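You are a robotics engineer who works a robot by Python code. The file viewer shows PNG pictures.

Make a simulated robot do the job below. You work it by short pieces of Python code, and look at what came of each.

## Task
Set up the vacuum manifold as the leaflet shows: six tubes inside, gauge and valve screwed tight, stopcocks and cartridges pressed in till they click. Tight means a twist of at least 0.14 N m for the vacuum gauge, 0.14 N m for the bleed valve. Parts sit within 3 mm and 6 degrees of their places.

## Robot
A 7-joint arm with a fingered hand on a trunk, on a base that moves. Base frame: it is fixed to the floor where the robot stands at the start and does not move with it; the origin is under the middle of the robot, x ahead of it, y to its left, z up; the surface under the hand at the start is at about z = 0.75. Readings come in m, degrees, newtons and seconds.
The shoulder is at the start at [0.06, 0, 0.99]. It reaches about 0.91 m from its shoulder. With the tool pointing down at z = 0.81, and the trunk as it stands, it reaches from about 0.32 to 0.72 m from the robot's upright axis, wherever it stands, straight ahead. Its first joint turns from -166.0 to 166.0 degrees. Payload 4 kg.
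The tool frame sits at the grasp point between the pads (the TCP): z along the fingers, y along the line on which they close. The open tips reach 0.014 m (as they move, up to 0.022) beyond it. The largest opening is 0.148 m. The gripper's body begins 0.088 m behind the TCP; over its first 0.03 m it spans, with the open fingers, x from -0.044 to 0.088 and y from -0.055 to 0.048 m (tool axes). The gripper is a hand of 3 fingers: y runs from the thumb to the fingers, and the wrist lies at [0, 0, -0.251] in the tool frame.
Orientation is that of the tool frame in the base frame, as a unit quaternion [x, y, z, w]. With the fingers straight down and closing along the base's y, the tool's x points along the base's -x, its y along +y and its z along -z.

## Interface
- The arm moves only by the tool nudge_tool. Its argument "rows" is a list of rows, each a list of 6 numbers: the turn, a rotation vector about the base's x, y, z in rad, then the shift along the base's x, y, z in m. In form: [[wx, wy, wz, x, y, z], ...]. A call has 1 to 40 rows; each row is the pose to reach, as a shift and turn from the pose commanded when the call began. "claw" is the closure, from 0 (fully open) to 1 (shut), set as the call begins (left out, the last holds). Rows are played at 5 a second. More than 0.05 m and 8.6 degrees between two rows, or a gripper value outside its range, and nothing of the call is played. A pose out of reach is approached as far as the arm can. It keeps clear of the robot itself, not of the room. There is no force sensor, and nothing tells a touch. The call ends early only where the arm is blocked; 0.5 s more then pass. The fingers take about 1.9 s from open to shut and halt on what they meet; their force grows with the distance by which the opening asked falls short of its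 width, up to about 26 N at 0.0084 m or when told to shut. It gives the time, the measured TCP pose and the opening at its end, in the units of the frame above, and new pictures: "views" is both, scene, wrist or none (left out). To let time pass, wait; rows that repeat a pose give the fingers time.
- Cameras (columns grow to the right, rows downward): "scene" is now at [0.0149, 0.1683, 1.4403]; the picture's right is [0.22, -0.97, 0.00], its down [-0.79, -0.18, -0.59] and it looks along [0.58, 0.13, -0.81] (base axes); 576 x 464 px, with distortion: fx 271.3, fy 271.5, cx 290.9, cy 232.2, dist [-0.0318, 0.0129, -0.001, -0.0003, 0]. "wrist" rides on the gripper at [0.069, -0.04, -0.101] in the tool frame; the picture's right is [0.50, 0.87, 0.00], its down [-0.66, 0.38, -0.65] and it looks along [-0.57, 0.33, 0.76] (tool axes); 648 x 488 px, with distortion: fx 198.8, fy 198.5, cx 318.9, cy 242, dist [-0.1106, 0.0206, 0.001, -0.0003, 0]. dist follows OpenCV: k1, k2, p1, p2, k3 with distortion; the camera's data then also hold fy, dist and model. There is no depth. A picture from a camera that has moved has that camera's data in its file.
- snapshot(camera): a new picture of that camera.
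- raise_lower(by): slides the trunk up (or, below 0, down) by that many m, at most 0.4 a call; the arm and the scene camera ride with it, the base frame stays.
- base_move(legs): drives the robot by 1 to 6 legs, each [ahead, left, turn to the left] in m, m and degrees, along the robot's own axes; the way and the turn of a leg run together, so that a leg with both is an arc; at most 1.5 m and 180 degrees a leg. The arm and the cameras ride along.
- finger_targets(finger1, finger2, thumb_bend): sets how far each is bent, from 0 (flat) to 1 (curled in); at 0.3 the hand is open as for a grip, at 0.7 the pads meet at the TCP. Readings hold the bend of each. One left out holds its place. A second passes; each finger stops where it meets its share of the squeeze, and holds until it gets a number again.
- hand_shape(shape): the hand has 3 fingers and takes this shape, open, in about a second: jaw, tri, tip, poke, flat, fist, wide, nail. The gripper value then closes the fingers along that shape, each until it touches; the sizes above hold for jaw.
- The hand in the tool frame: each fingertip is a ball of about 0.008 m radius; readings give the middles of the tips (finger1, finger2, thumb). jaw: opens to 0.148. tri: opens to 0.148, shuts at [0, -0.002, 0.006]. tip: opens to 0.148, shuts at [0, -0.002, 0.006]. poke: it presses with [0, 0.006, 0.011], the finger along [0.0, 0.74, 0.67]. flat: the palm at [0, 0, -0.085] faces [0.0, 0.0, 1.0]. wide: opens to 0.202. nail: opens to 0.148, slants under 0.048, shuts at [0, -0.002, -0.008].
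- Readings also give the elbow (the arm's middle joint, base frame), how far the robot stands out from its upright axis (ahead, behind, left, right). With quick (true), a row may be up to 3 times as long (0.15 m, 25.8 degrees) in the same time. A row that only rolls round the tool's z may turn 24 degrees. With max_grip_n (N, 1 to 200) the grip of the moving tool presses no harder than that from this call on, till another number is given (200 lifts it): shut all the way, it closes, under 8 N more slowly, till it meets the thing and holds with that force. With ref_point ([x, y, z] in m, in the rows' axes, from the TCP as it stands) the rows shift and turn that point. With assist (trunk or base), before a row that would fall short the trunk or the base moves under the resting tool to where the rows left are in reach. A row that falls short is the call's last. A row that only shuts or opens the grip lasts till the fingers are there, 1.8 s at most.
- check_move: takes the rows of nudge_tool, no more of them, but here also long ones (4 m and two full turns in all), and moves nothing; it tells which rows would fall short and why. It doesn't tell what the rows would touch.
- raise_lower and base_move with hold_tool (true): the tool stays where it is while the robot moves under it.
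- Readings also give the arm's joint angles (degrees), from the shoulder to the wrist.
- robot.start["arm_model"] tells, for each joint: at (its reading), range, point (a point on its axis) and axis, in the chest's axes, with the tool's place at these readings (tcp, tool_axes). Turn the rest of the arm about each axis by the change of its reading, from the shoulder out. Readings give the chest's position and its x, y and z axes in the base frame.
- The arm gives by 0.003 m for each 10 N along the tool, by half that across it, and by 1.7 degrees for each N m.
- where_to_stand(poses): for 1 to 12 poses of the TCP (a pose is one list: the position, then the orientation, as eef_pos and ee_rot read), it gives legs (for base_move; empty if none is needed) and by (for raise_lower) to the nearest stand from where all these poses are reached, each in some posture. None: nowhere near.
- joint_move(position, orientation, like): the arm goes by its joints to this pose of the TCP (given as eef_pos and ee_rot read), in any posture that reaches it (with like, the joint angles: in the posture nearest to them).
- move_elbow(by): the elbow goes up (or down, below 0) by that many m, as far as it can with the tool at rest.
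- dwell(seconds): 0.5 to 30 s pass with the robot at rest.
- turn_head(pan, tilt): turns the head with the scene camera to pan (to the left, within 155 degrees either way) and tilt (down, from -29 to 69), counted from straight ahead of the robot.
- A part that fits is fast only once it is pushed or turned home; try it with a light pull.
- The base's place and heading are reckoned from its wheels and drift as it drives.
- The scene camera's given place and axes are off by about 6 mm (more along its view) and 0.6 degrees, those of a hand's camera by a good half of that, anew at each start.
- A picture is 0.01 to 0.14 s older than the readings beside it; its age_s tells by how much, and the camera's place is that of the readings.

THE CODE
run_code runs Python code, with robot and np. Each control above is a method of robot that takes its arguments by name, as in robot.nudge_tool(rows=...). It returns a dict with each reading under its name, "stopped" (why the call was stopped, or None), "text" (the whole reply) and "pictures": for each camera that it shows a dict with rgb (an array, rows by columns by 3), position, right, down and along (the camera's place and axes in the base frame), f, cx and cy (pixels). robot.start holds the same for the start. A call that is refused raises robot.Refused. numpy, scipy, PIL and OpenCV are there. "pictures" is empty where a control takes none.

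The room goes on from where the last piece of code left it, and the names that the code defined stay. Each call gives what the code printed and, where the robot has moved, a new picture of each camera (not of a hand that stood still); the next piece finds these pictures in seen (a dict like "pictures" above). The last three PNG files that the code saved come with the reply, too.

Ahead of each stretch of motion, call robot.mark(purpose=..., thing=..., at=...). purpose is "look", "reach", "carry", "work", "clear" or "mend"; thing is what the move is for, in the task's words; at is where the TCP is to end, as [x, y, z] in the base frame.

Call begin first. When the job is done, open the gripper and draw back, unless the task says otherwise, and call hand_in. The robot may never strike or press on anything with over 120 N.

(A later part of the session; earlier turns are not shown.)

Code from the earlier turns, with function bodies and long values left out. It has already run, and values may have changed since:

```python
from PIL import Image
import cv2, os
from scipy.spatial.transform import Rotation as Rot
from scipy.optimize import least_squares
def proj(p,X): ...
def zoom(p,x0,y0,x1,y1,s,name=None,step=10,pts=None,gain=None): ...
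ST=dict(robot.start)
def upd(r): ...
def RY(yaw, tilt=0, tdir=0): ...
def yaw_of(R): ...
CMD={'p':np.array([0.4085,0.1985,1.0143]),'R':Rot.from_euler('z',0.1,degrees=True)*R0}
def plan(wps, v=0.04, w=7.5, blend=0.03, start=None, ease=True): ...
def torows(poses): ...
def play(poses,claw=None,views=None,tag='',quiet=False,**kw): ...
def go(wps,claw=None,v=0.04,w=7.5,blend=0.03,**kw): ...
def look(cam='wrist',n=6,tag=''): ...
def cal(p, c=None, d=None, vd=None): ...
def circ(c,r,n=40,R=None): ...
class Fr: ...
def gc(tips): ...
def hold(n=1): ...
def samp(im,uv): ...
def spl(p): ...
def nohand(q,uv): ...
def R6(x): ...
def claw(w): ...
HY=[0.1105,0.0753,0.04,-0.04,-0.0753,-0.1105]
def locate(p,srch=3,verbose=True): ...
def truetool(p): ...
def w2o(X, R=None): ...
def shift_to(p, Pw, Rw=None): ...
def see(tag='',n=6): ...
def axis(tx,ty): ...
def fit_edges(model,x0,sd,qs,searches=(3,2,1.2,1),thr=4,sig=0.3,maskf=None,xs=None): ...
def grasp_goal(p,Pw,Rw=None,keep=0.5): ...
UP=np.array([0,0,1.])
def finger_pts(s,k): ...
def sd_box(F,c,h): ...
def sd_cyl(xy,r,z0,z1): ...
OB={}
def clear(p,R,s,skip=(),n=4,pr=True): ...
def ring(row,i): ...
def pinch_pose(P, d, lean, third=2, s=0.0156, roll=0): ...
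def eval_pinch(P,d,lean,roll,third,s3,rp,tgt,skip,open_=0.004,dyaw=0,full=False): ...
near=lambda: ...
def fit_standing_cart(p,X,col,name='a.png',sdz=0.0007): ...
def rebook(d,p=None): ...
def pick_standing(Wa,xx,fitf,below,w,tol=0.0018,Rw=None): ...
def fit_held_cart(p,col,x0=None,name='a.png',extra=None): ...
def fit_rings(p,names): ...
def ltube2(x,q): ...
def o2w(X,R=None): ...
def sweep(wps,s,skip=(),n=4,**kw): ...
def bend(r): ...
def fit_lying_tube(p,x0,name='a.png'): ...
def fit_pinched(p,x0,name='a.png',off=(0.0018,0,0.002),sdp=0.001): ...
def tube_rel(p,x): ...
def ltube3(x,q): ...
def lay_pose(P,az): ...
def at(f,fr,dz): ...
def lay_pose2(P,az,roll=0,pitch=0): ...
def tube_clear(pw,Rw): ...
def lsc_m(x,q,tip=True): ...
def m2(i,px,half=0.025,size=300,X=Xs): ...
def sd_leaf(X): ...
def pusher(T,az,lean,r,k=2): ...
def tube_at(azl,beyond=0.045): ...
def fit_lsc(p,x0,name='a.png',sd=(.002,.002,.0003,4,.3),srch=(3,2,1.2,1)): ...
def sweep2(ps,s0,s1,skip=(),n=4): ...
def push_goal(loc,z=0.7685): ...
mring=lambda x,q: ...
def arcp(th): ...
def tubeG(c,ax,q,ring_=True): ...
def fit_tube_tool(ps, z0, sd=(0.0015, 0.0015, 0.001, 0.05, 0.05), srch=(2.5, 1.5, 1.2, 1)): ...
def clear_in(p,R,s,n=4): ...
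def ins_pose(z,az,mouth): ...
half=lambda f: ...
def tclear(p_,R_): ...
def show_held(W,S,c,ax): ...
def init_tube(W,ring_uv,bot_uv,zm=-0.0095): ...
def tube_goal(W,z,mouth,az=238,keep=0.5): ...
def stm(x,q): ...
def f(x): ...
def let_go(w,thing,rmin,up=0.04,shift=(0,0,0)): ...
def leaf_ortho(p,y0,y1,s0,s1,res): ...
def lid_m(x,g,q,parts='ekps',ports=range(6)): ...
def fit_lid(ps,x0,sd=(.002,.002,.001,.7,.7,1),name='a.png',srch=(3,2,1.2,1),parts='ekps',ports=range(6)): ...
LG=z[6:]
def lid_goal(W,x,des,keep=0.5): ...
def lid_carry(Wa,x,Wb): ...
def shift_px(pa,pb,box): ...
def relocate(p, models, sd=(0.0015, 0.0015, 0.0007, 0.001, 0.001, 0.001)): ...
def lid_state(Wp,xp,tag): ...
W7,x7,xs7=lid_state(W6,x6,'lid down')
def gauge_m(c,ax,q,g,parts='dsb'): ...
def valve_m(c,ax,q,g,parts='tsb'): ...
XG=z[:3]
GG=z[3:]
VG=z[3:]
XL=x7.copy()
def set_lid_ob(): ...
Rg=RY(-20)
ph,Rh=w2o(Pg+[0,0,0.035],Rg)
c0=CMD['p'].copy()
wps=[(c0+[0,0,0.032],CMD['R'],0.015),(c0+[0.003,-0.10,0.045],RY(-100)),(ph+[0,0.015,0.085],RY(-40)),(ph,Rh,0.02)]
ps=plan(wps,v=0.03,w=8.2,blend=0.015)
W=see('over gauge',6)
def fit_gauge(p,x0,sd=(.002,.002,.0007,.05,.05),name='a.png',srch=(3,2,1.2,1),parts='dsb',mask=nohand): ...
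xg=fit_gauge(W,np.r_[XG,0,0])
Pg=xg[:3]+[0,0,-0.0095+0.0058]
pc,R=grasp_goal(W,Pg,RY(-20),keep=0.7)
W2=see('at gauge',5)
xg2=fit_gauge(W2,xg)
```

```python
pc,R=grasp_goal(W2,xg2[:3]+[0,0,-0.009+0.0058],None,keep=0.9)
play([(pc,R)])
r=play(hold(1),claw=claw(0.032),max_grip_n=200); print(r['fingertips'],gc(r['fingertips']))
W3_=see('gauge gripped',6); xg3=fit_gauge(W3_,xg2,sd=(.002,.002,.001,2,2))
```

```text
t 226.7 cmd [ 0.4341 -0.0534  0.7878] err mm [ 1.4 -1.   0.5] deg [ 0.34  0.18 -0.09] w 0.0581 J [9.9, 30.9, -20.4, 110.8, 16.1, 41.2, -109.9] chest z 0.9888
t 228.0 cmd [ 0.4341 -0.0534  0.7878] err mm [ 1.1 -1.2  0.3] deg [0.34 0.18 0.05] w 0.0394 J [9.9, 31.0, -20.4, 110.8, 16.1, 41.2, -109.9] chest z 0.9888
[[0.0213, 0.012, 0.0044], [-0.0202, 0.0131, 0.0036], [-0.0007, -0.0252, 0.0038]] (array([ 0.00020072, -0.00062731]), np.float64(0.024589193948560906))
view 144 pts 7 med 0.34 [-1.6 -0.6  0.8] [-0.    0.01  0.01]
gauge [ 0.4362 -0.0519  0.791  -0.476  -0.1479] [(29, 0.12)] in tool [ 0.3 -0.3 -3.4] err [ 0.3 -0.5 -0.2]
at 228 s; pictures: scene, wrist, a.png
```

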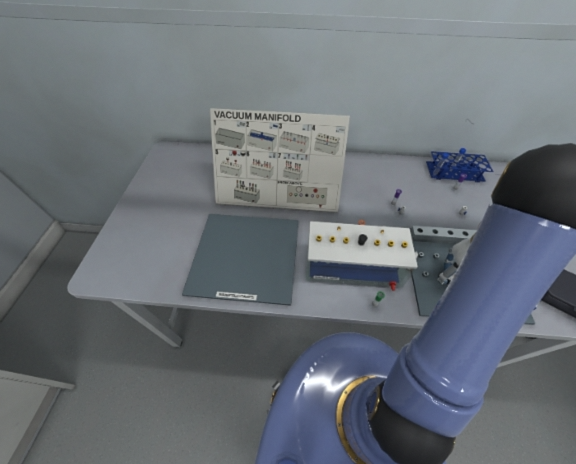

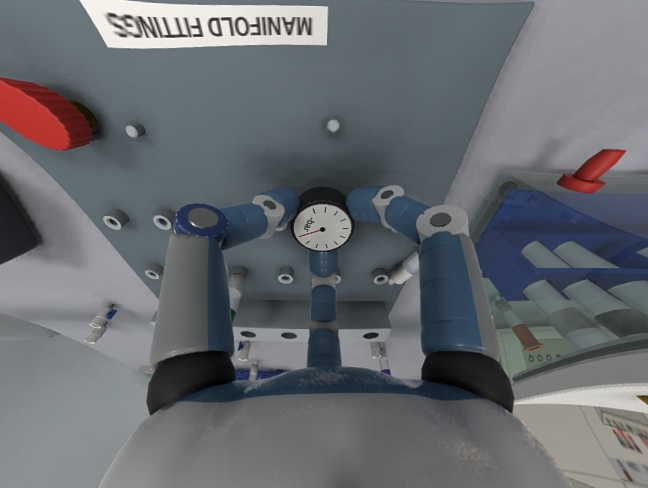

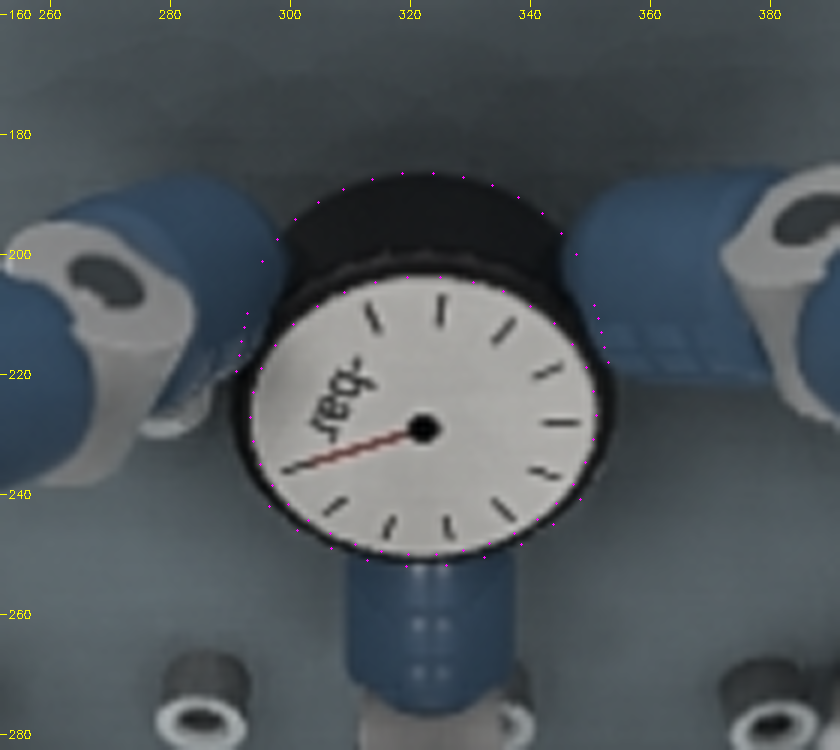

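```python
gx=np.arange(-0.0196,0.0197,0.00035); GX,GY=np.meshgrid(gx,gx); gm=np.hypot(GX,GY)<0.0190; DP=np.c_[GX[gm],GY[gm],np.zeros(gm.sum())]
DT=samp(spl(W2),proj(cal(W2),xg2[:3]+DP)).mean(1)
def dial_R(x): return Rot.align_vectors([axis(x[3],x[4])],[UP])[0]*Rot.from_euler('z',x[5],degrees=True)
def fit_dial(p,x0,coarse=True,sdz=0.002,name='a.png'):
    q=cal(p); sp=spl(p); x0=np.array(x0,float)
    def res(x):
        I=samp(sp,proj(q,x[:3]+dial_R(x).apply(DP))).mean(1); A=np.c_[DT,DT*DP[:,0]*50,DT*DP[:,1]*50,DT*(DP[:,0]*50)**2,DT*(DP[:,1]*50)**2,DT*DP[:,0]*DP[:,1]*2500,np.ones(len(DT))]
        return (I-A@np.linalg.lstsq(A,I,rcond=None)[0])/I.std()
    xe,s,st=fit_edges(lambda x,q:gauge_m(x[:3],axis(x0[3],x0[4]),q,GG,'d'),x0[:3],[.003,.003,sdz],[q],searches=(6,3,1.5,1),thr=8); x0[:3]=xe
    if coarse:
        A=np.arange(-180,180,2.); c=[(res(np.r_[x0[:5],x0[5]+a])**2).mean() for a in A]; x0[5]+=A[int(np.argmin(c))]
    sc=np.array([.001,.001,.001,1,1,1]); r=least_squares(lambda z:res(x0+z*sc),np.full(6,1e-3),method='lm',x_scale=1.0,diff_step=None); x=x0+r.x*sc
    tp,tR=truetool(p); print('dial',x[:3].round(4),x[3:].round(2),'rms %.3f'%np.sqrt((r.fun**2).mean()),'in tool',(tR.inv().apply(x[:3]-tp)*1000).round(1),'rel yaw %.1f'%((x[5]-yaw_of(tR)+180)%360-180),'err',((w2o(tp)-p['cmd'][0])*1000).round(1))
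    return x
xd=fit_dial(W3_,np.r_[xg3[:3],0,0,0])
def stud(k,x=None):
    x=XL if x is None else x; return x[:3]+R6(x).apply([LG[8],k*LG[9],LG[11]])
def part_goal(W,x,top,yaw=None,keep=0.5,level=1.0):
    # command that puts the held part's top centre at top, axis upright, hand yaw as given
    tp,tR=truetool(W); dR=Rot.from_rotvec(Rot.align_vectors([UP],[axis(x[3],x[4])])[0].as_rotvec()*level)
    if yaw is not None: dR=Rot.from_euler('z',yaw-yaw_of(tR),degrees=True)*dR
    pc,R=shift_to(W,np.array(top)+dR.apply(tp-x[:3]),dR*tR); err=w2o(tp)-W['cmd'][0]; return pc+err*(1-keep),R
HG=0.0319
p1,R1=part_goal(W3_,xd,stud(1)+[0,0,HG+0.012],72,0.3,0.5); c0=CMD['p'].copy(); print(stud(1),p1)
robot.mark(purpose='carry',thing='vacuum gauge',at=(p1-[0,0,0.014]).tolist())
wps=[(c0+[0,0,0.025],CMD['R'],0.012),(np.r_[c0[0]+0.02,c0[1]+0.03,0.93],RY(12)),(p1+[0.012,-0.06,0.03],RY(58)),(p1,R1,0.015)]
ps=plan(wps,v=0.035,w=8,blend=0.02); sweep2(ps,0.026,0.026,skip=('gauge',),n=4); print(robot.check_move(rows=torows(ps))['text'][:80])
def body_clear(ps,pts,r,skip=()):
    out=[]
    for p_,R_ in ps:
        pw,Rw=o2w(p_,R_); X=pw+Rw.apply(pts); out.append(sorted([(round(float(f(X).min()-r)*1000),k) for k,f in OB.items() if k not in skip])[0])
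    return out
print(body_clear(ps,np.array([[0,0,0.02]]),0.012,('gauge',)))
```

```text
dial [ 0.4363 -0.0518  0.791 ] [-0.73 -0.53 -0.13] rms 0.198 in tool [ 0.3 -0.2 -3.4] rel yaw 19.9 err [ 0.3 -0.5 -0.2]
[0.4543773  0.27756028 0.8821655 ] [0.45255152 0.27576761 0.92274296]
19 [(12.3, 'ringA2', 'f2tip', 0), (15.5, 'ringA3', 'thtip', 0), (16.6, 'tray', 'f1tip', 0), (25.0, 'table', 'f1tip', 0)]
every row is in reach
fingertips at the last pose, as now bent (base frame): [[0
[(1, 'ringA2'), (9, 'ringA2'), (22, 'ringA2'), (48, 'ringA2'), (77, 'ringA2'), (97, 'lid'), (88, 'lid'), (61, 'lid'), (40, 'lid'), (30, 'port6'), (35, 'port5'), (40, 'port5'), (36, 'knob'), (32, 'knob'), (30, 'knob'), (30, 'knob'), (28, 'lid'), (22, 'lid'), (18, 'lid')]
at 228 s; pictures: scene, wrist
```

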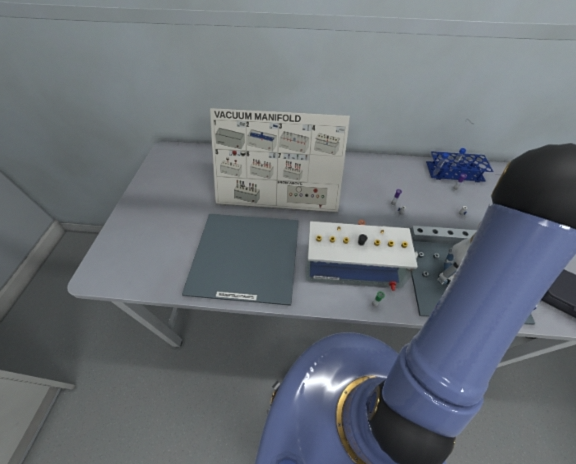

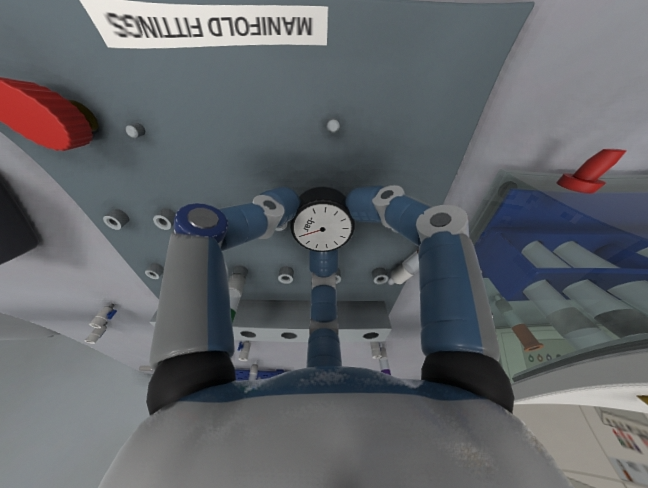

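```python
play(ps)
def part_carry(Wa,x,Wb):
    ta,Ra=truetool(Wa); tb,Rb=truetool(Wb); D=Rb*Ra.inv(); a=D.apply(axis(x[3],x[4])); y=np.r_[tb+D.apply(x[:3]-ta),np.degrees(np.arctan(a[:2]/a[2])),x[5:]]
    if len(x)>5: y[5]+=(yaw_of(Rb)-yaw_of(Ra)+180)%360-180
    return y
def mask_part(c,r,h):
    def f(q,uv):
        P=np.r_[circ(c,r+0.002,24),circ(np.array(c)-[0,0,h],r+0.002,24)]; hull=cv2.convexHull(proj(q,P).astype(np.float32))
        return nohand(q,uv)&np.array([cv2.pointPolygonTest(hull,(float(u),float(v)),False)<0 for u,v in uv])
    return f
def lid_here(W,mask=nohand,name=None,parts='ekps',ports=range(6),sd=(.003,.003,.002,.15,.15,.4),extra=None):
    q=cal(W); x,s,st=fit_edges(lambda x,q:lid_m(x,LG,q,parts,ports),XL,sd,[q],searches=(4,2.5,1.2,1),thr=6,maskf=mask)
    print('lid',((x[:3]-XL[:3])*1000).round(1),(x[3:]-XL[3:]).round(2),st)
    if name:
        pts=lid_m(x,LG,q,parts,ports)[0]; zoom(W,60,0,600,370,2.2,name,40,pts=proj(q,pts if extra is None else np.r_[pts,extra]))
    return x
def gauge_state(Wp,xp,tag,coarse=False):
    W=see(tag,6); x=fit_dial(W,part_carry(Wp,xp,W),coarse); xl=lid_here(W,mask_part(x[:3],0.02,0.02),'a.png',extra=circ(x[:3],0.0177))
    nb=x[:3]-axis(x[3],x[4])*HG; print('nut foot off stud top',((nb-stud(1,xl))*1000).round(1),'tips',ST['fingertips'],ST['width']); return W,x,xl
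W4,xd4,xl4=gauge_state(W3_,xd,'gauge over stud')
S=look('scene',6); locate(S); zoom(S,305,185,385,265,10,'b.png',20)
```

```text
t 232.2 cmd [0.4526 0.2758 0.9227] err mm [0.5 1.2 1.7] deg [-0.13  0.05  0.12] w 0.0401 J [-16.0, 15.6, 3.9, 104.1, -1.7, 60.0, -141.5] chest z 0.9894
view 145 pts 9 med 0.23 [-1.  -0.1 -0.7] [0.01 0.07 0.03]
dial [0.4537 0.2795 0.9283] [-0.12  0.2  91.08] rms 0.205 in tool [-0.4 -0.5 -3.4] rel yaw 18.9 err [-1.   1.3  2.2]
lid [ 0.6 -0.1 -0.5] [ 0.03 -0.21  0.11] [(107, 0.15)]
nut foot off stud top [-1.1  2.  14.6] tips [[0.0202, 0.0122, 0.0045], [-0.0208, 0.0123, 0.0042], [-0.0007, -0.0252, 0.0038]] 0.0401
view 146 pts 37 med 0.10 [-0.6  0.   0. ] [ 0.01  0.07 -0.01]
at 232 s; pictures: scene, wrist, a.png, b.png
```

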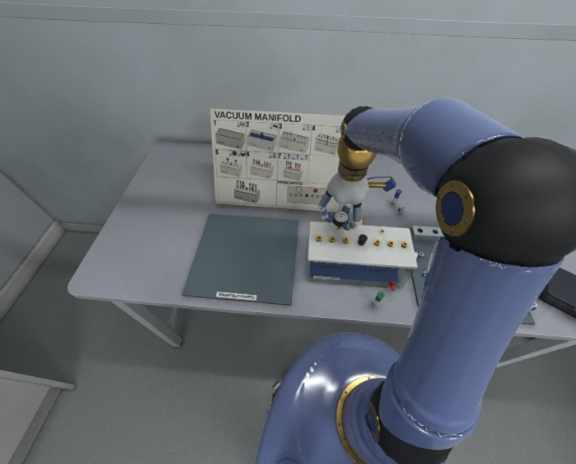

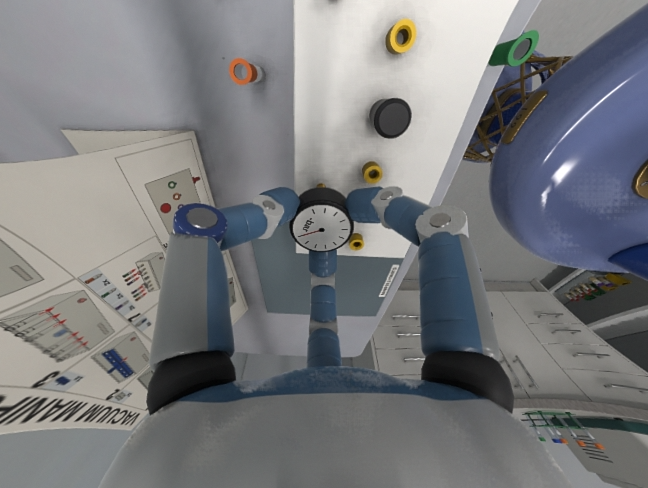

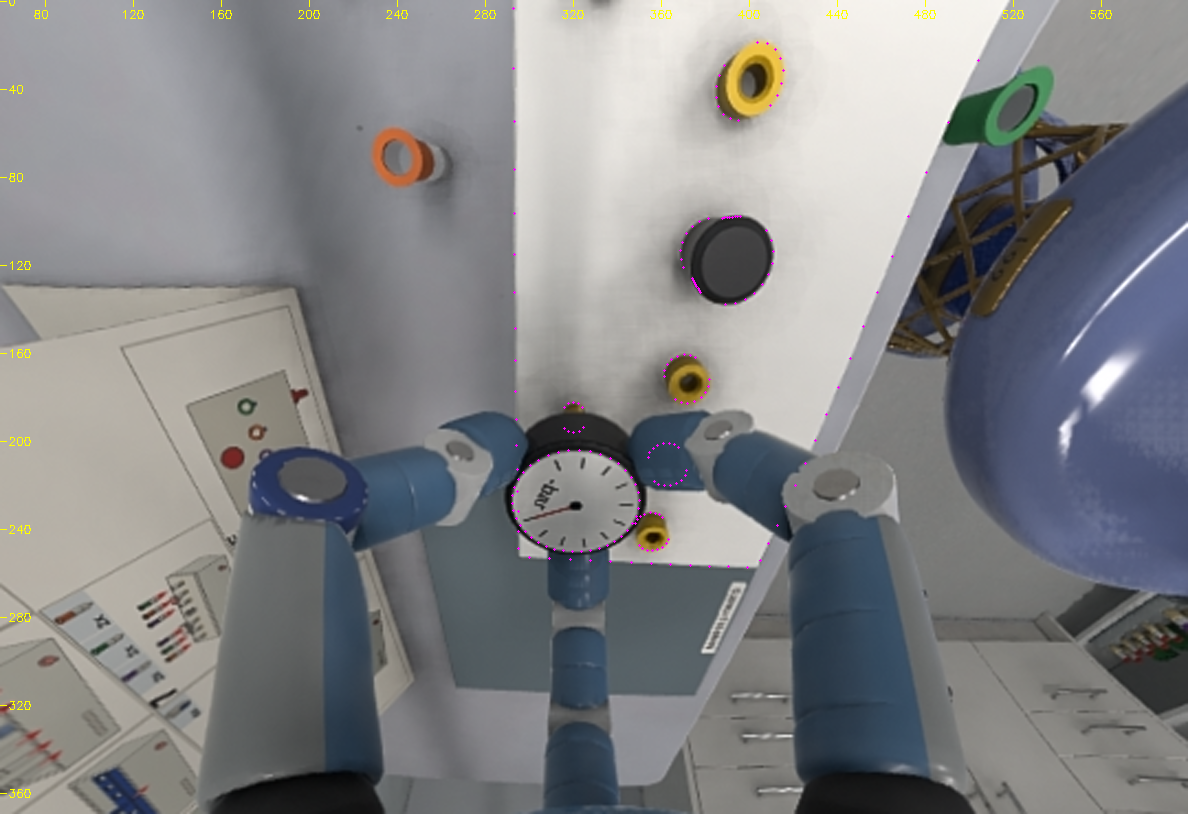

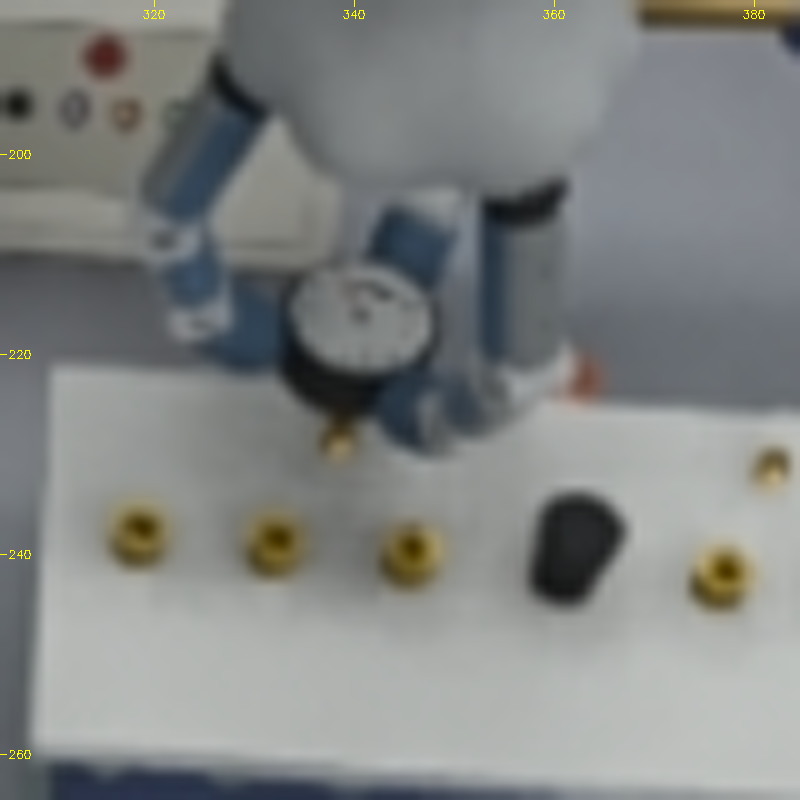

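```python
p1,R1=part_goal(W4,xd4,stud(1,xl4)+[0,0,HG+0.0025],92,0.6)
go([(p1,R1)],v=0.006,w=7)
W5,xd5,xl5=gauge_state(W4,xd4,'gauge at stud')
```

```text
t 233.4 cmd [0.4534 0.274  0.9116] err mm [-0.6 -0.7  1.8] deg [-0.06  0.36 -0.  ] w 0.0402 J [-12.6, 16.6, 7.1, 105.2, -2.3, 58.3, -161.1] chest z 0.9894
view 147 pts 18 med 0.15 [-1.7 -1.   0.2] [-0.01  0.09  0.07]
dial [0.4533 0.2764 0.9162] [  0.43  -0.12 110.61] rms 0.176 in tool [-0.4 -0.6 -3.4] rel yaw 18.8 err [-2.3 -0.2  1.2]
lid [ 0.2 -0.4 -0.5] [ 0.07 -0.31  0.12] [(101, 0.12)]
nut foot off stud top [-1.4 -0.7  2.4] tips [[0.0202, 0.0122, 0.0045], [-0.0208, 0.0123, 0.0042], [-0.0007, -0.0252, 0.0038]] 0.0402
at 233 s; pictures: scene, wrist, a.png
```

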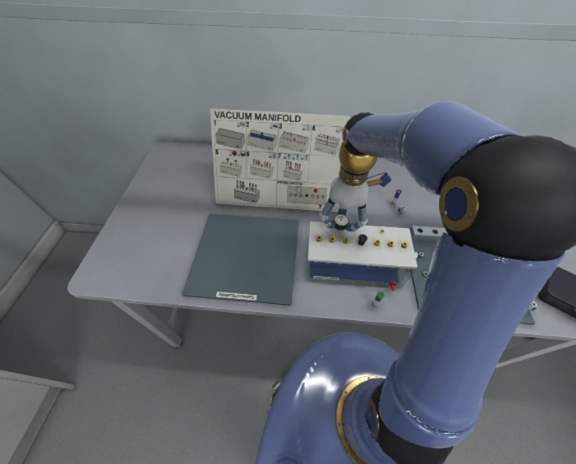

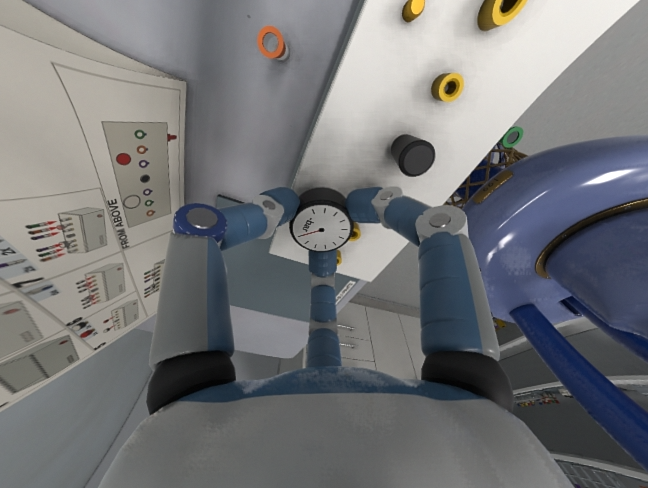

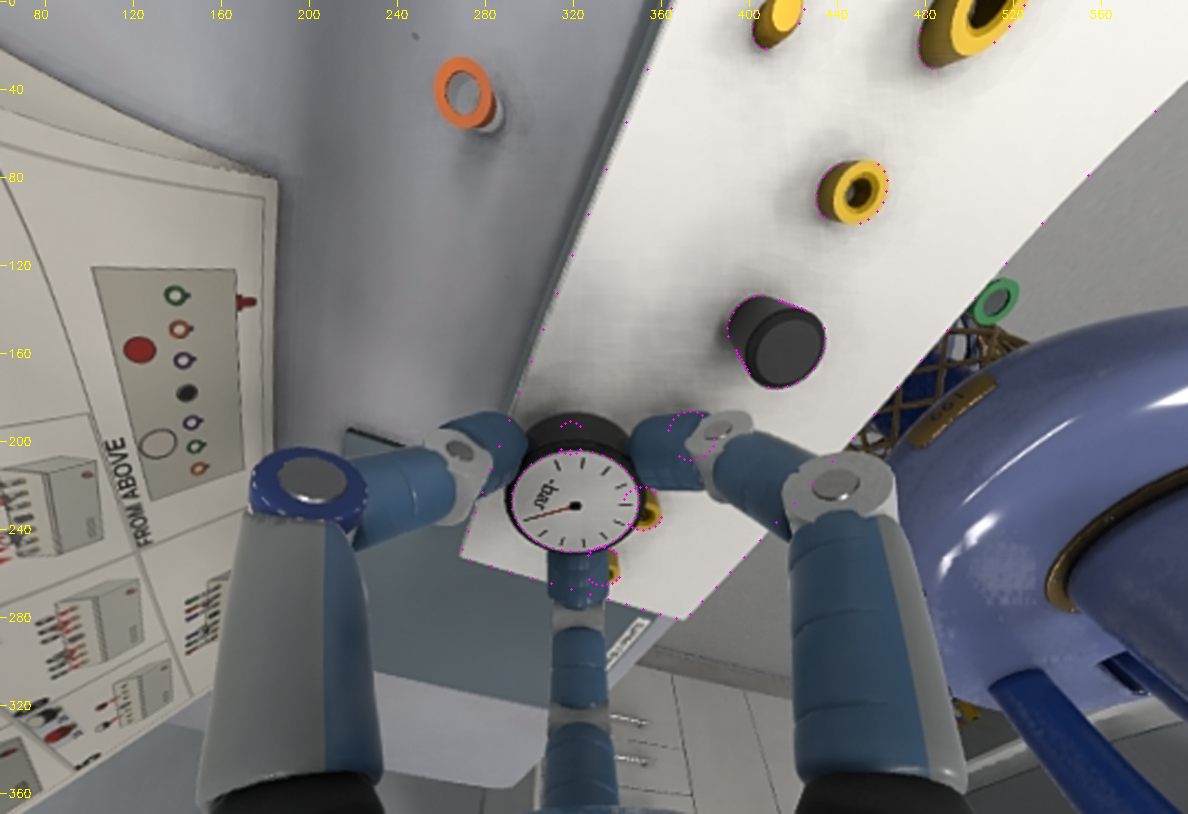

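```python
import inspect
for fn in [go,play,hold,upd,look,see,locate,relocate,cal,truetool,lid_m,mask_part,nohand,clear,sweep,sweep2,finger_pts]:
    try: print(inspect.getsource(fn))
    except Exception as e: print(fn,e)
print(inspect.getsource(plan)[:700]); print(ST['text']); print(LG,GG,VG,HG,HY,XL)
Image.fromarray(cv2.resize(W5['rgb'],None,fx=2,fy=2,interpolation=cv2.INTER_CUBIC)).save('a.png')
```

```text
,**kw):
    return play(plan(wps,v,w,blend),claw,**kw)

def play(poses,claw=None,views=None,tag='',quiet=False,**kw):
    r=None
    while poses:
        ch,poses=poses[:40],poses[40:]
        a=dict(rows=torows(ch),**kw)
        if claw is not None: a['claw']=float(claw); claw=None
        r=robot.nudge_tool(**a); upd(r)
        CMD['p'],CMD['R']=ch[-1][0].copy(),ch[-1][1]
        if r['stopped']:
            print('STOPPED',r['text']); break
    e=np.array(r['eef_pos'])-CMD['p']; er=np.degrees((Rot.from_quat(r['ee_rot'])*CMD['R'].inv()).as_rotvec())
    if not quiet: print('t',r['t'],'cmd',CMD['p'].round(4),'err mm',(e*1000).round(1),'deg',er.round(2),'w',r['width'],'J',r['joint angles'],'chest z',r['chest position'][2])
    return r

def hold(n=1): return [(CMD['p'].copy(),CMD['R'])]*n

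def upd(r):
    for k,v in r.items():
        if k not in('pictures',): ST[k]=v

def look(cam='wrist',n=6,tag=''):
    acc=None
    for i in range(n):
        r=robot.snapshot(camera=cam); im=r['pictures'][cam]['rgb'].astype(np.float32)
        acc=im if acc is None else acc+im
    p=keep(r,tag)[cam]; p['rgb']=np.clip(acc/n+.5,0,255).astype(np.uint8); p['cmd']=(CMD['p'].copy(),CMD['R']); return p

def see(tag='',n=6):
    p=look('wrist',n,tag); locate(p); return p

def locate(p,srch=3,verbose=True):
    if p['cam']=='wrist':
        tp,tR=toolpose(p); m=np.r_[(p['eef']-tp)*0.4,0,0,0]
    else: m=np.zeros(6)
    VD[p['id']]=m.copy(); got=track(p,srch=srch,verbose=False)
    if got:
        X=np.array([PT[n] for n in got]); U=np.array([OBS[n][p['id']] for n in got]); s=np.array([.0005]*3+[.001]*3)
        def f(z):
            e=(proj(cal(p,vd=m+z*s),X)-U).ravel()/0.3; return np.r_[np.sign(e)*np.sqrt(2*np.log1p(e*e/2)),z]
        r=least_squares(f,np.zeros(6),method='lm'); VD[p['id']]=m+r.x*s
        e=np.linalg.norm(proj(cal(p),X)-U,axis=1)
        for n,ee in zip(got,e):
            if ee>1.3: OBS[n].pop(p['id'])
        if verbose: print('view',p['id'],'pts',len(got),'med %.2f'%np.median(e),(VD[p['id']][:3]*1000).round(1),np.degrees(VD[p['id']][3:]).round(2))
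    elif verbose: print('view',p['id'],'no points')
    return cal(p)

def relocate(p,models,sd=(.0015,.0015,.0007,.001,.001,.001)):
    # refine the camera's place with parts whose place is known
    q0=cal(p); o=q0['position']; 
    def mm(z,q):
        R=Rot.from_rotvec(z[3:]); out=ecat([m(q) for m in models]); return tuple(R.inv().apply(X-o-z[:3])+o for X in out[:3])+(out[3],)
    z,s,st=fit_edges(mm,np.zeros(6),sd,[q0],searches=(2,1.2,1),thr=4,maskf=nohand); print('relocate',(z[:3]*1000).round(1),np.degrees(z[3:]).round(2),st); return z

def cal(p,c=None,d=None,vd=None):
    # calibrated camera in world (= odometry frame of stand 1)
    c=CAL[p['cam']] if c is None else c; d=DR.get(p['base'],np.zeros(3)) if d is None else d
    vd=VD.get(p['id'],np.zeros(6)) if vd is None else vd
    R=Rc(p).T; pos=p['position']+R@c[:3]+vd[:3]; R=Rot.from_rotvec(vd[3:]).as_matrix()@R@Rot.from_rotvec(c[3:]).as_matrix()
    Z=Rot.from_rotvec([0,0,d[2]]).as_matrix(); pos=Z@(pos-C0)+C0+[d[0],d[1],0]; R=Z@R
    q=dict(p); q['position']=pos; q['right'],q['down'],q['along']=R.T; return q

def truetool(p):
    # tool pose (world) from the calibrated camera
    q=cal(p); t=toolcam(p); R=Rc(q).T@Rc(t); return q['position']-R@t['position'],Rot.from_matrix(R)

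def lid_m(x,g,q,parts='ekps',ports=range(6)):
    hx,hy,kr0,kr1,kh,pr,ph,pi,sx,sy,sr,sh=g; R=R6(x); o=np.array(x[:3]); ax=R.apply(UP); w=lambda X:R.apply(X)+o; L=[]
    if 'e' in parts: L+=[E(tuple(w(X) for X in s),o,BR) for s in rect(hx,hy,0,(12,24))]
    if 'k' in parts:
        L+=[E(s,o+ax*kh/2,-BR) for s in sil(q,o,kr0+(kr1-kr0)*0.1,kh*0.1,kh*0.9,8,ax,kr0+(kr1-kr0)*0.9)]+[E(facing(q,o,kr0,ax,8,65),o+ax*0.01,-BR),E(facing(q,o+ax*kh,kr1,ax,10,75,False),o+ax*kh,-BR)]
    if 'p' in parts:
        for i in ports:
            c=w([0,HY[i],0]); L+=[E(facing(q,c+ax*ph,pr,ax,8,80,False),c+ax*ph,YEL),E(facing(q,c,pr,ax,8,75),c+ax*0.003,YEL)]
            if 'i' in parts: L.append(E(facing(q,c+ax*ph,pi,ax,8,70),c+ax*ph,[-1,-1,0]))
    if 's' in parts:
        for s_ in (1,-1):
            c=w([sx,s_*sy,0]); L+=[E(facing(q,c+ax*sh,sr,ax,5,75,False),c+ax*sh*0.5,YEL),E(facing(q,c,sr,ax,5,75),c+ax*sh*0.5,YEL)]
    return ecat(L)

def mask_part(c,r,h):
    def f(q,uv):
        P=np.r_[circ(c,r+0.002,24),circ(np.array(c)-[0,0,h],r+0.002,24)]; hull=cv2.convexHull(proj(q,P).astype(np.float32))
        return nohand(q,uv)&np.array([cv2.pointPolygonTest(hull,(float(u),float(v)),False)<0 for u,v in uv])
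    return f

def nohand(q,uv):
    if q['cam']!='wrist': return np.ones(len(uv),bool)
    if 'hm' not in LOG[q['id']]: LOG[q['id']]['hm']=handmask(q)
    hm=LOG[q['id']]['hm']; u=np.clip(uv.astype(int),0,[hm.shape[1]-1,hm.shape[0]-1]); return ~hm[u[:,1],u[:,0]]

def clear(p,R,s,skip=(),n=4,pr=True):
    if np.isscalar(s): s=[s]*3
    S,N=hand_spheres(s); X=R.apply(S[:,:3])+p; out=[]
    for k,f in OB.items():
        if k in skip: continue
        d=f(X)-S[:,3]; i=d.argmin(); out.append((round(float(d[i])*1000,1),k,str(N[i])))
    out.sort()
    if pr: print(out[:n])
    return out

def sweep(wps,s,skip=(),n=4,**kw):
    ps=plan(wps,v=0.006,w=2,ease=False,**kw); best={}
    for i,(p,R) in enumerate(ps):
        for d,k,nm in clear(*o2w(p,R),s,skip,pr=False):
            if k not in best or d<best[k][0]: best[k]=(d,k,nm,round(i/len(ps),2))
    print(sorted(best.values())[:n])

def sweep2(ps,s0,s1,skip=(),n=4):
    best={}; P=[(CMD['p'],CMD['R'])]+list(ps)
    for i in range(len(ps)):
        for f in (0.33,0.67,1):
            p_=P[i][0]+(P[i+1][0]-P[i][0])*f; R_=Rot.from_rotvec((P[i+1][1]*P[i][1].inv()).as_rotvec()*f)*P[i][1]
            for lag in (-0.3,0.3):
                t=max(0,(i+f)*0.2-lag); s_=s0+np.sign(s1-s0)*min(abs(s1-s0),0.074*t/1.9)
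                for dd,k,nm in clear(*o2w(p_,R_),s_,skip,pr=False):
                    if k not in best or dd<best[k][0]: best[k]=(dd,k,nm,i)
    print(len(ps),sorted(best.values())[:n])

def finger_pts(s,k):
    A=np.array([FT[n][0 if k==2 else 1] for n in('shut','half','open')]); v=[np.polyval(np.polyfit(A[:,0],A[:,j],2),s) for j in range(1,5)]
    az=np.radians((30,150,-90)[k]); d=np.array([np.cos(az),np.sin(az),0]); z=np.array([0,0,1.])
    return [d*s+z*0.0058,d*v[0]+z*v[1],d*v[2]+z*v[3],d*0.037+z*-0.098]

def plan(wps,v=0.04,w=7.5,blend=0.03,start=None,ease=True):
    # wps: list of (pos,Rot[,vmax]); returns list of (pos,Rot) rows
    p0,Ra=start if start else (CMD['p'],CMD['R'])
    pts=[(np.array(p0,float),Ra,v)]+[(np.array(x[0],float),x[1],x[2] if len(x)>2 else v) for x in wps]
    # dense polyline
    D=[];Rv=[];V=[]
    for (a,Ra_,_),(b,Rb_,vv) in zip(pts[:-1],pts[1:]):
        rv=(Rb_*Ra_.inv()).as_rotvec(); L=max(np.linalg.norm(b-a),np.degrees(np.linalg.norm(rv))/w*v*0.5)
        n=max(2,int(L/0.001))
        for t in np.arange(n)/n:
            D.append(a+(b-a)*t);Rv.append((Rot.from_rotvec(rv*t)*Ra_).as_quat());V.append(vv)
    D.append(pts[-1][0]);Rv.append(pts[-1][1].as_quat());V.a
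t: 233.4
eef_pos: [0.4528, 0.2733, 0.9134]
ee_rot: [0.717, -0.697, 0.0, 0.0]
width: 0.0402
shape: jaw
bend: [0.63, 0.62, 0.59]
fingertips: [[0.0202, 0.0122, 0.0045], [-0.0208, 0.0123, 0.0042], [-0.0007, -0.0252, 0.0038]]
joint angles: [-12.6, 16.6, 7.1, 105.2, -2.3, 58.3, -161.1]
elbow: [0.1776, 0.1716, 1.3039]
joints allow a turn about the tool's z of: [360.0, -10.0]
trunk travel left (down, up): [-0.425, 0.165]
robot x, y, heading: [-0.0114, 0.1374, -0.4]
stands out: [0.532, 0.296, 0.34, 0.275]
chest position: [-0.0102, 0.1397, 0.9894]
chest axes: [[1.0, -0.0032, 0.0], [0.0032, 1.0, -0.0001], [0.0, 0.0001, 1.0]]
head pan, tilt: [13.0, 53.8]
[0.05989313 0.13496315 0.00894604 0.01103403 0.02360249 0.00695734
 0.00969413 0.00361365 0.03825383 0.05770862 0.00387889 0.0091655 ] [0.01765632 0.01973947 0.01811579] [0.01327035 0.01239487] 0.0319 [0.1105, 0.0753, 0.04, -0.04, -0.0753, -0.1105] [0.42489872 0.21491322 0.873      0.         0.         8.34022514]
at 233 s; pictures: a.png
```

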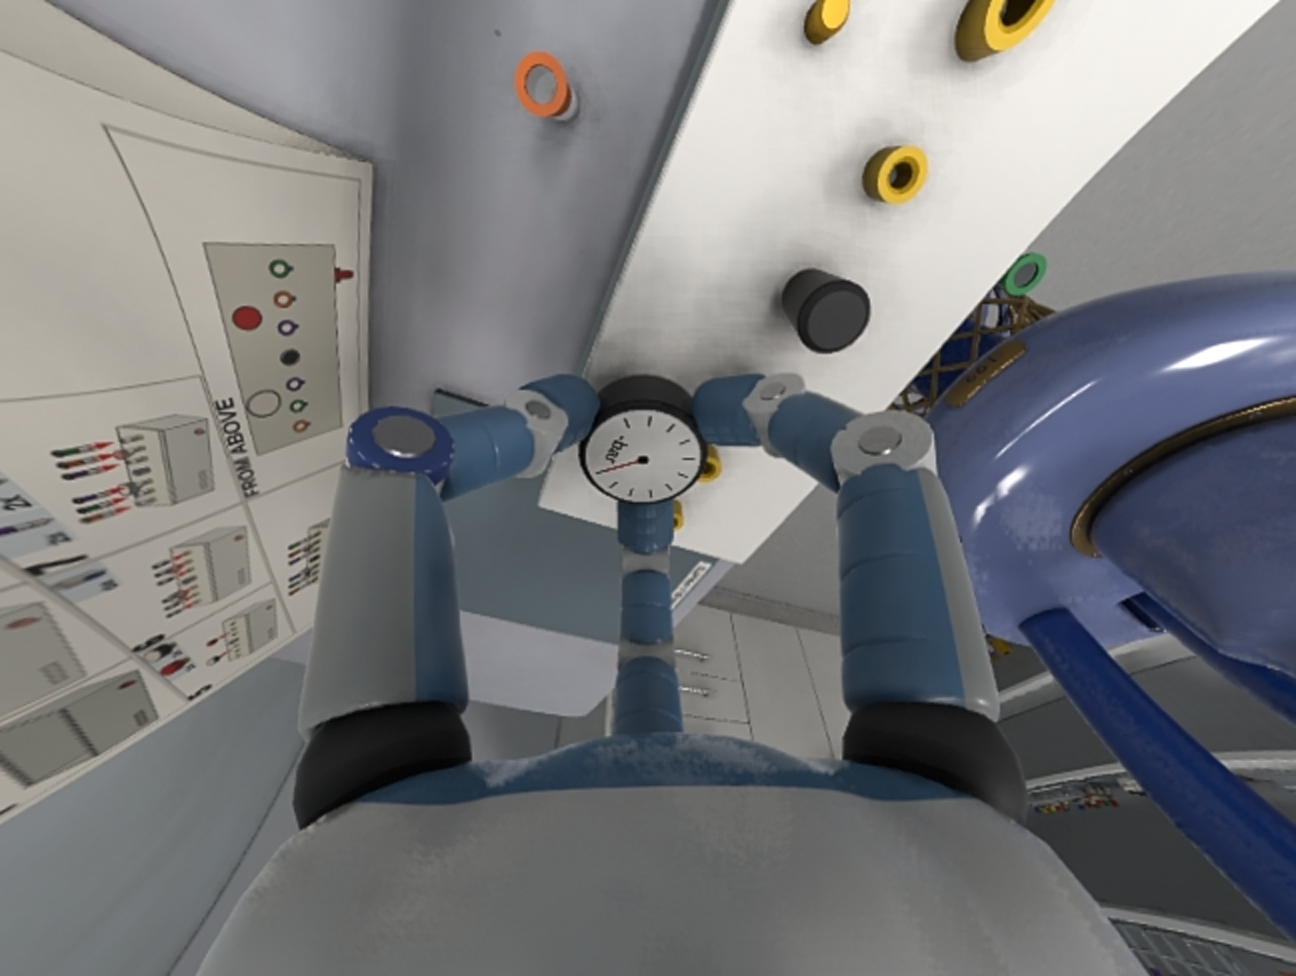

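```python
S1=stud(1,xl5)
pc,R=part_goal(W5,xd5,S1+[0,0,HG+0.001],None,0.9)
print(pc,pc-CMD['p'])
for y in range(90,-250,-30): print(y,clear(*o2w(pc-UP*0.01,RY(y)),0.025,skip=('gauge',),n=2,pr=False)[:3])
robot.mark(purpose='carry',thing='vacuum gauge',at=(pc-UP*0.003).tolist())
play([(pc,R),(pc-UP*0.0015,R),(pc-UP*0.003,R)])
W6,xd6,xl6=gauge_state(W5,xd5,'on stud')
```

```text
[0.4543324  0.27475994 0.91025482] [ 0.0009667   0.00071265 -0.00129558]
90 [(12.5, 'port3', 'f1tip'), (13.0, 'lid', 'f1tip'), (13.9, 'knob', 'f1tip')]
60 [(7.7, 'port3', 'f1tip'), (13.0, 'lid', 'f1tip'), (19.3, 'port2', 'f1tip')]
30 [(9.8, 'port2', 'f1tip'), (13.0, 'lid', 'f1tip'), (13.3, 'port3', 'f1tip')]
0 [(9.2, 'port2', 'f1tip'), (13.0, 'lid', 'f1tip'), (23.5, 'chamber', 'f2tip')]
-30 [(12.5, 'port3', 'thtip'), (13.0, 'lid', 'f1tip'), (18.1, 'port2', 'f1tip')]
-60 [(7.7, 'port3', 'thtip'), (13.0, 'lid', 'f1tip'), (19.3, 'port2', 'thtip')]
-90 [(9.8, 'port2', 'thtip'), (13.0, 'lid', 'f1tip'), (13.3, 'port3', 'thtip')]
-120 [(9.2, 'port2', 'thtip'), (13.0, 'lid', 'f2tip'), (21.0, 'knob', 'f2tip')]
-150 [(12.5, 'port3', 'f2tip'), (13.0, 'lid', 'f2tip'), (13.9, 'knob', 'f2tip')]
-180 [(7.7, 'port3', 'f2tip'), (13.0, 'lid', 'f1tip'), (19.3, 'port2', 'f2tip')]
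-210 [(9.8, 'port2', 'f2tip'), (13.0, 'lid', 'f1tip'), (13.3, 'port3', 'f2tip')]
-240 [(9.2, 'port2', 'f2tip'), (13.0, 'lid', 'f1tip'), (21.0, 'knob', 'f1tip')]
t 234.5 cmd [0.4543 0.2748 0.9073] err mm [-0.  -0.4  0.9] deg [ 0.22  0.31 -0.  ] w 0.0403 J [-12.8, 16.9, 7.1, 105.5, -2.5, 57.2, -160.8] chest z 0.9894
view 148 pts 18 med 0.15 [-1.8 -0.9 -0.7] [-0.03  0.06  0.09]
dial [0.4552 0.2777 0.9119] [  0.51   0.25 110.9 ] rms 0.182 in tool [-0.4 -0.7 -3.5] rel yaw 19.1 err [-1.4  0.3  1.2]
lid [ 0.3 -0.5 -0.3] [ 0.09 -0.31  0.14] [(103, 0.13)]
nut foot off stud top [ 0.5  0.5 -2.1] tips [[0.0202, 0.0122, 0.0045], [-0.0208, 0.0123, 0.0042], [-0.0007, -0.0252, 0.0038]] 0.0403
at 234 s; pictures: scene, wrist, a.png
```

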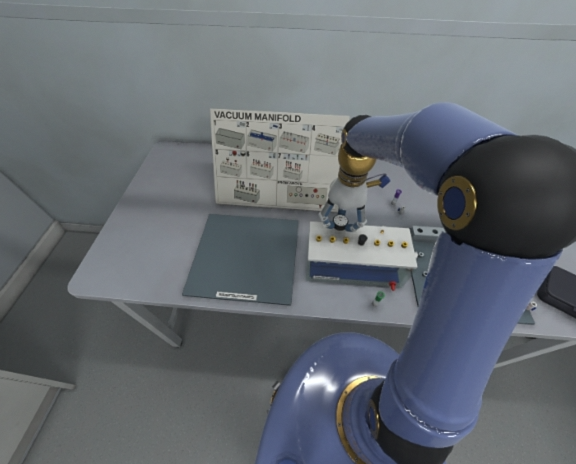

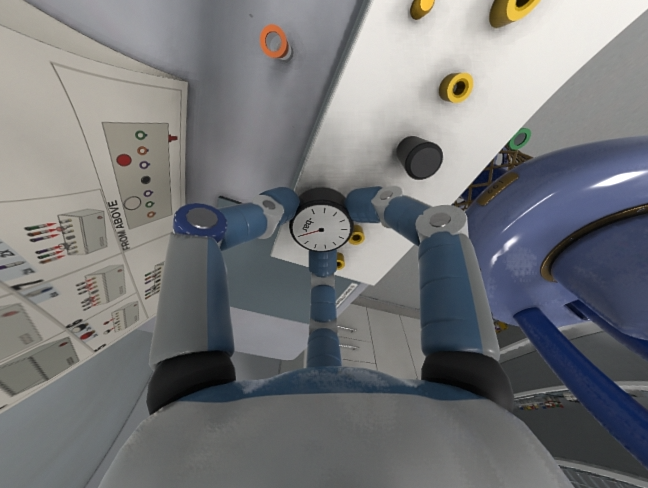

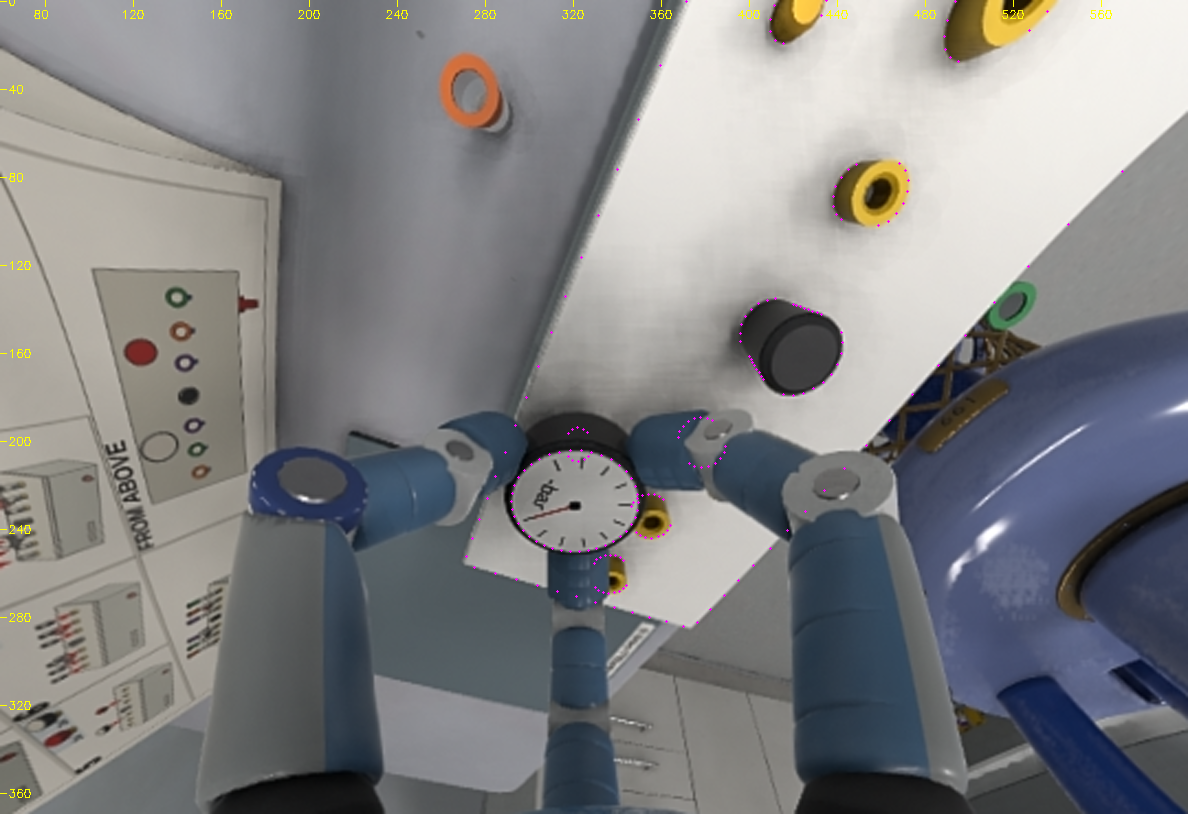

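```python
pc=CMD['p']+[-0.0003,-0.0003,-0.003]
robot.mark(purpose='work',thing='vacuum gauge',at=pc.tolist())
play([((pc+CMD['p'])/2,CMD['R']),(pc,CMD['R'])])
W7,xd7,xl7=gauge_state(W6,xd6,'pressed')
```

```text
t 235.2 cmd [0.454  0.2745 0.9043] err mm [0.6 1.  0.6] deg [ 0.22  0.31 -0.  ] w 0.0405 J [-12.8, 17.0, 7.1, 106.1, -2.6, 56.5, -160.8] chest z 0.9894
view 149 pts 17 med 0.19 [-1.  -0.2  0.7] [-0.01  0.04  0.09]
dial [0.4546 0.2775 0.9082] [  0.19  -0.   110.89] rms 0.185 in tool [-0.3 -0.8 -3.5] rel yaw 19.1 err [-1.8  0.5  0.5]
lid [ 0.5 -0.1 -1.2] [ 0.17 -0.38  0.17] [(100, 0.13)]
nut foot off stud top [-0.1  0.  -5.1] tips [[0.0202, 0.0122, 0.0045], [-0.0208, 0.0123, 0.0042], [-0.0007, -0.0252, 0.0038]] 0.0405
at 235 s; pictures: scene, wrist, a.png
```

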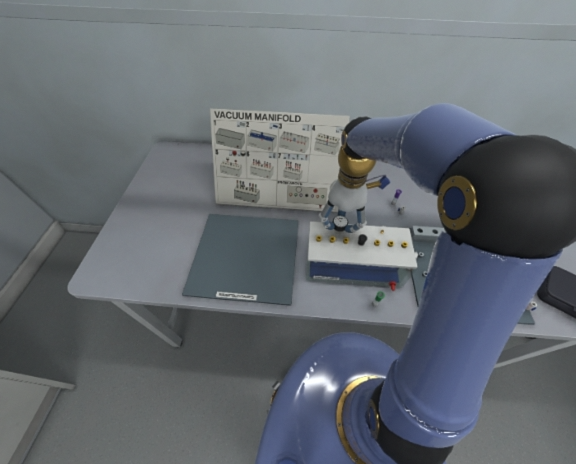

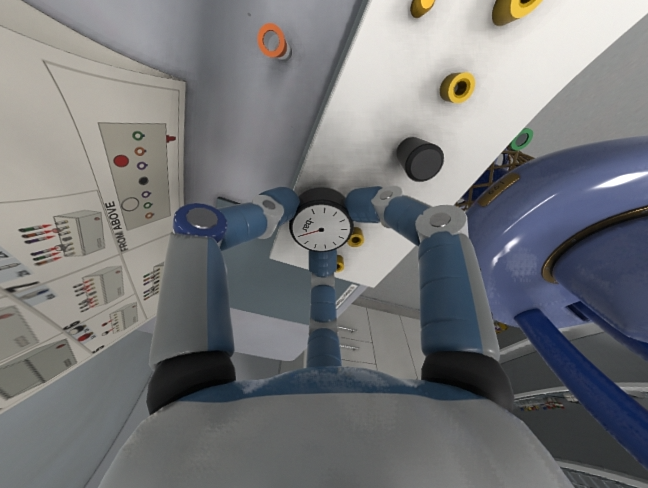

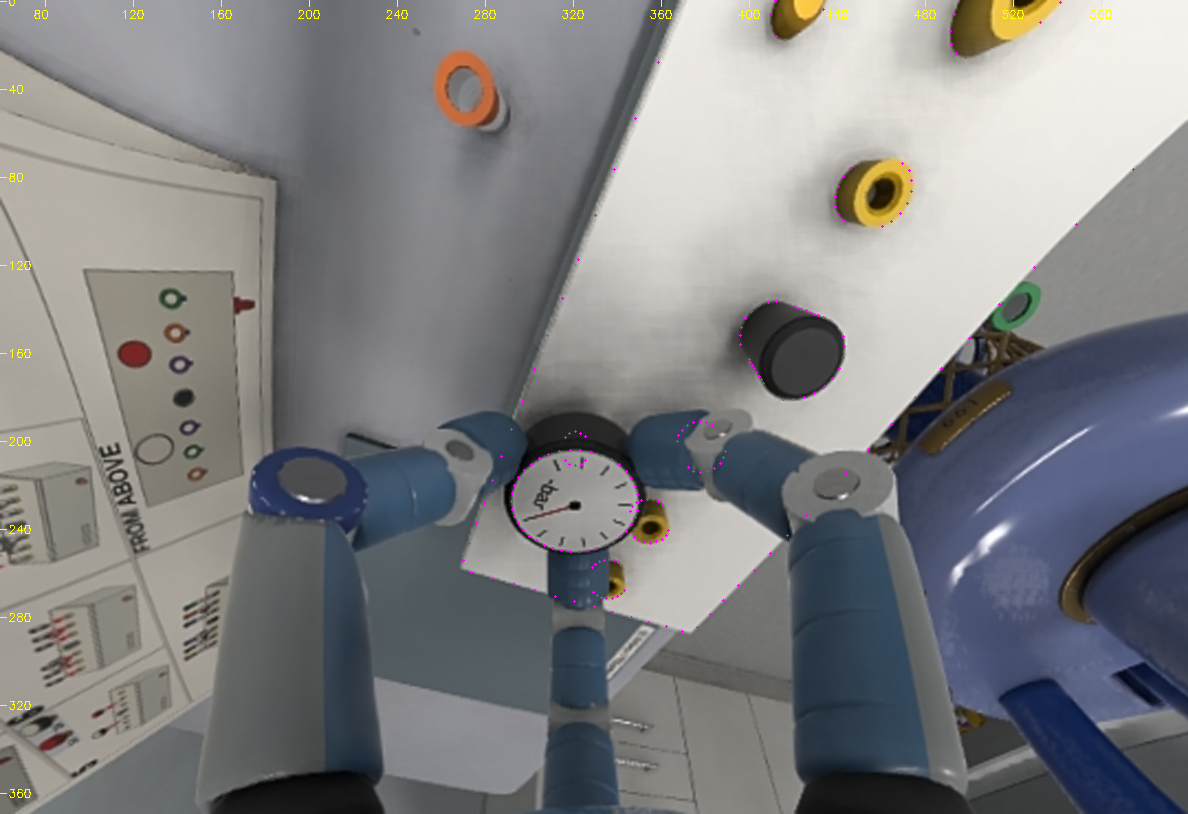

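```python
def turn_rows(deg,dz,off,step=20,start=None,dz0=0.0):
    p0,Ra=start if start else (CMD['p'].copy(),CMD['R']); c=p0+Ra.apply([off[0],off[1],0]); zt=-Ra.apply([0,0,1])
    n=max(1,int(np.ceil(abs(deg)/step))); out=[]
    for i in range(1,n+1):
        f=i/n; Z=Rot.from_rotvec(zt*np.radians(deg*f)); out.append((c+Z.apply(p0-c)+UP*(dz*f+dz0),Z*Ra))
    return out
p1=CMD['p']-UP*0.002
ps=[(p1,CMD['R'])]+turn_rows(-120,-0.0005,(-0.0003,-0.0008),start=(p1,CMD['R']))
robot.mark(purpose='work',thing='vacuum gauge',at=ps[-1][0].tolist())
try:
    play(ps)
    W8,xd8,xl8=gauge_state(W7,xd7,'turn 120')
except robot.Refused as e: print('refused',e)
```

```text
t 237.0 cmd [0.4549 0.2756 0.9018] err mm [-0.4  0.7  3. ] deg [ 0.08 -0.04  0.14] w 0.0401 J [-29.4, 17.3, -12.4, 106.1, 4.1, 56.2, -46.8] chest z 0.9894
view 150 pts 14 med 0.12 [-0.6  0.6  0. ] [0.04 0.02 0.12]
dial [0.4547 0.2781 0.9087] [-0.11 -0.09 -8.36] rms 0.178 in tool [-0.4 -0.6 -3.8] rel yaw 19.5 err [-1.9  0.9  3.1]
lid [0.5 0.5 0.1] [-0.04 -0.02 -0.  ] [(154, 0.12)]
nut foot off stud top [-0.1  0.1 -5.5] tips [[0.0202, 0.0122, 0.0045], [-0.0208, 0.0123, 0.0042], [-0.0007, -0.0252, 0.0038]] 0.0401
at 237 s; pictures: scene, wrist, a.png
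```

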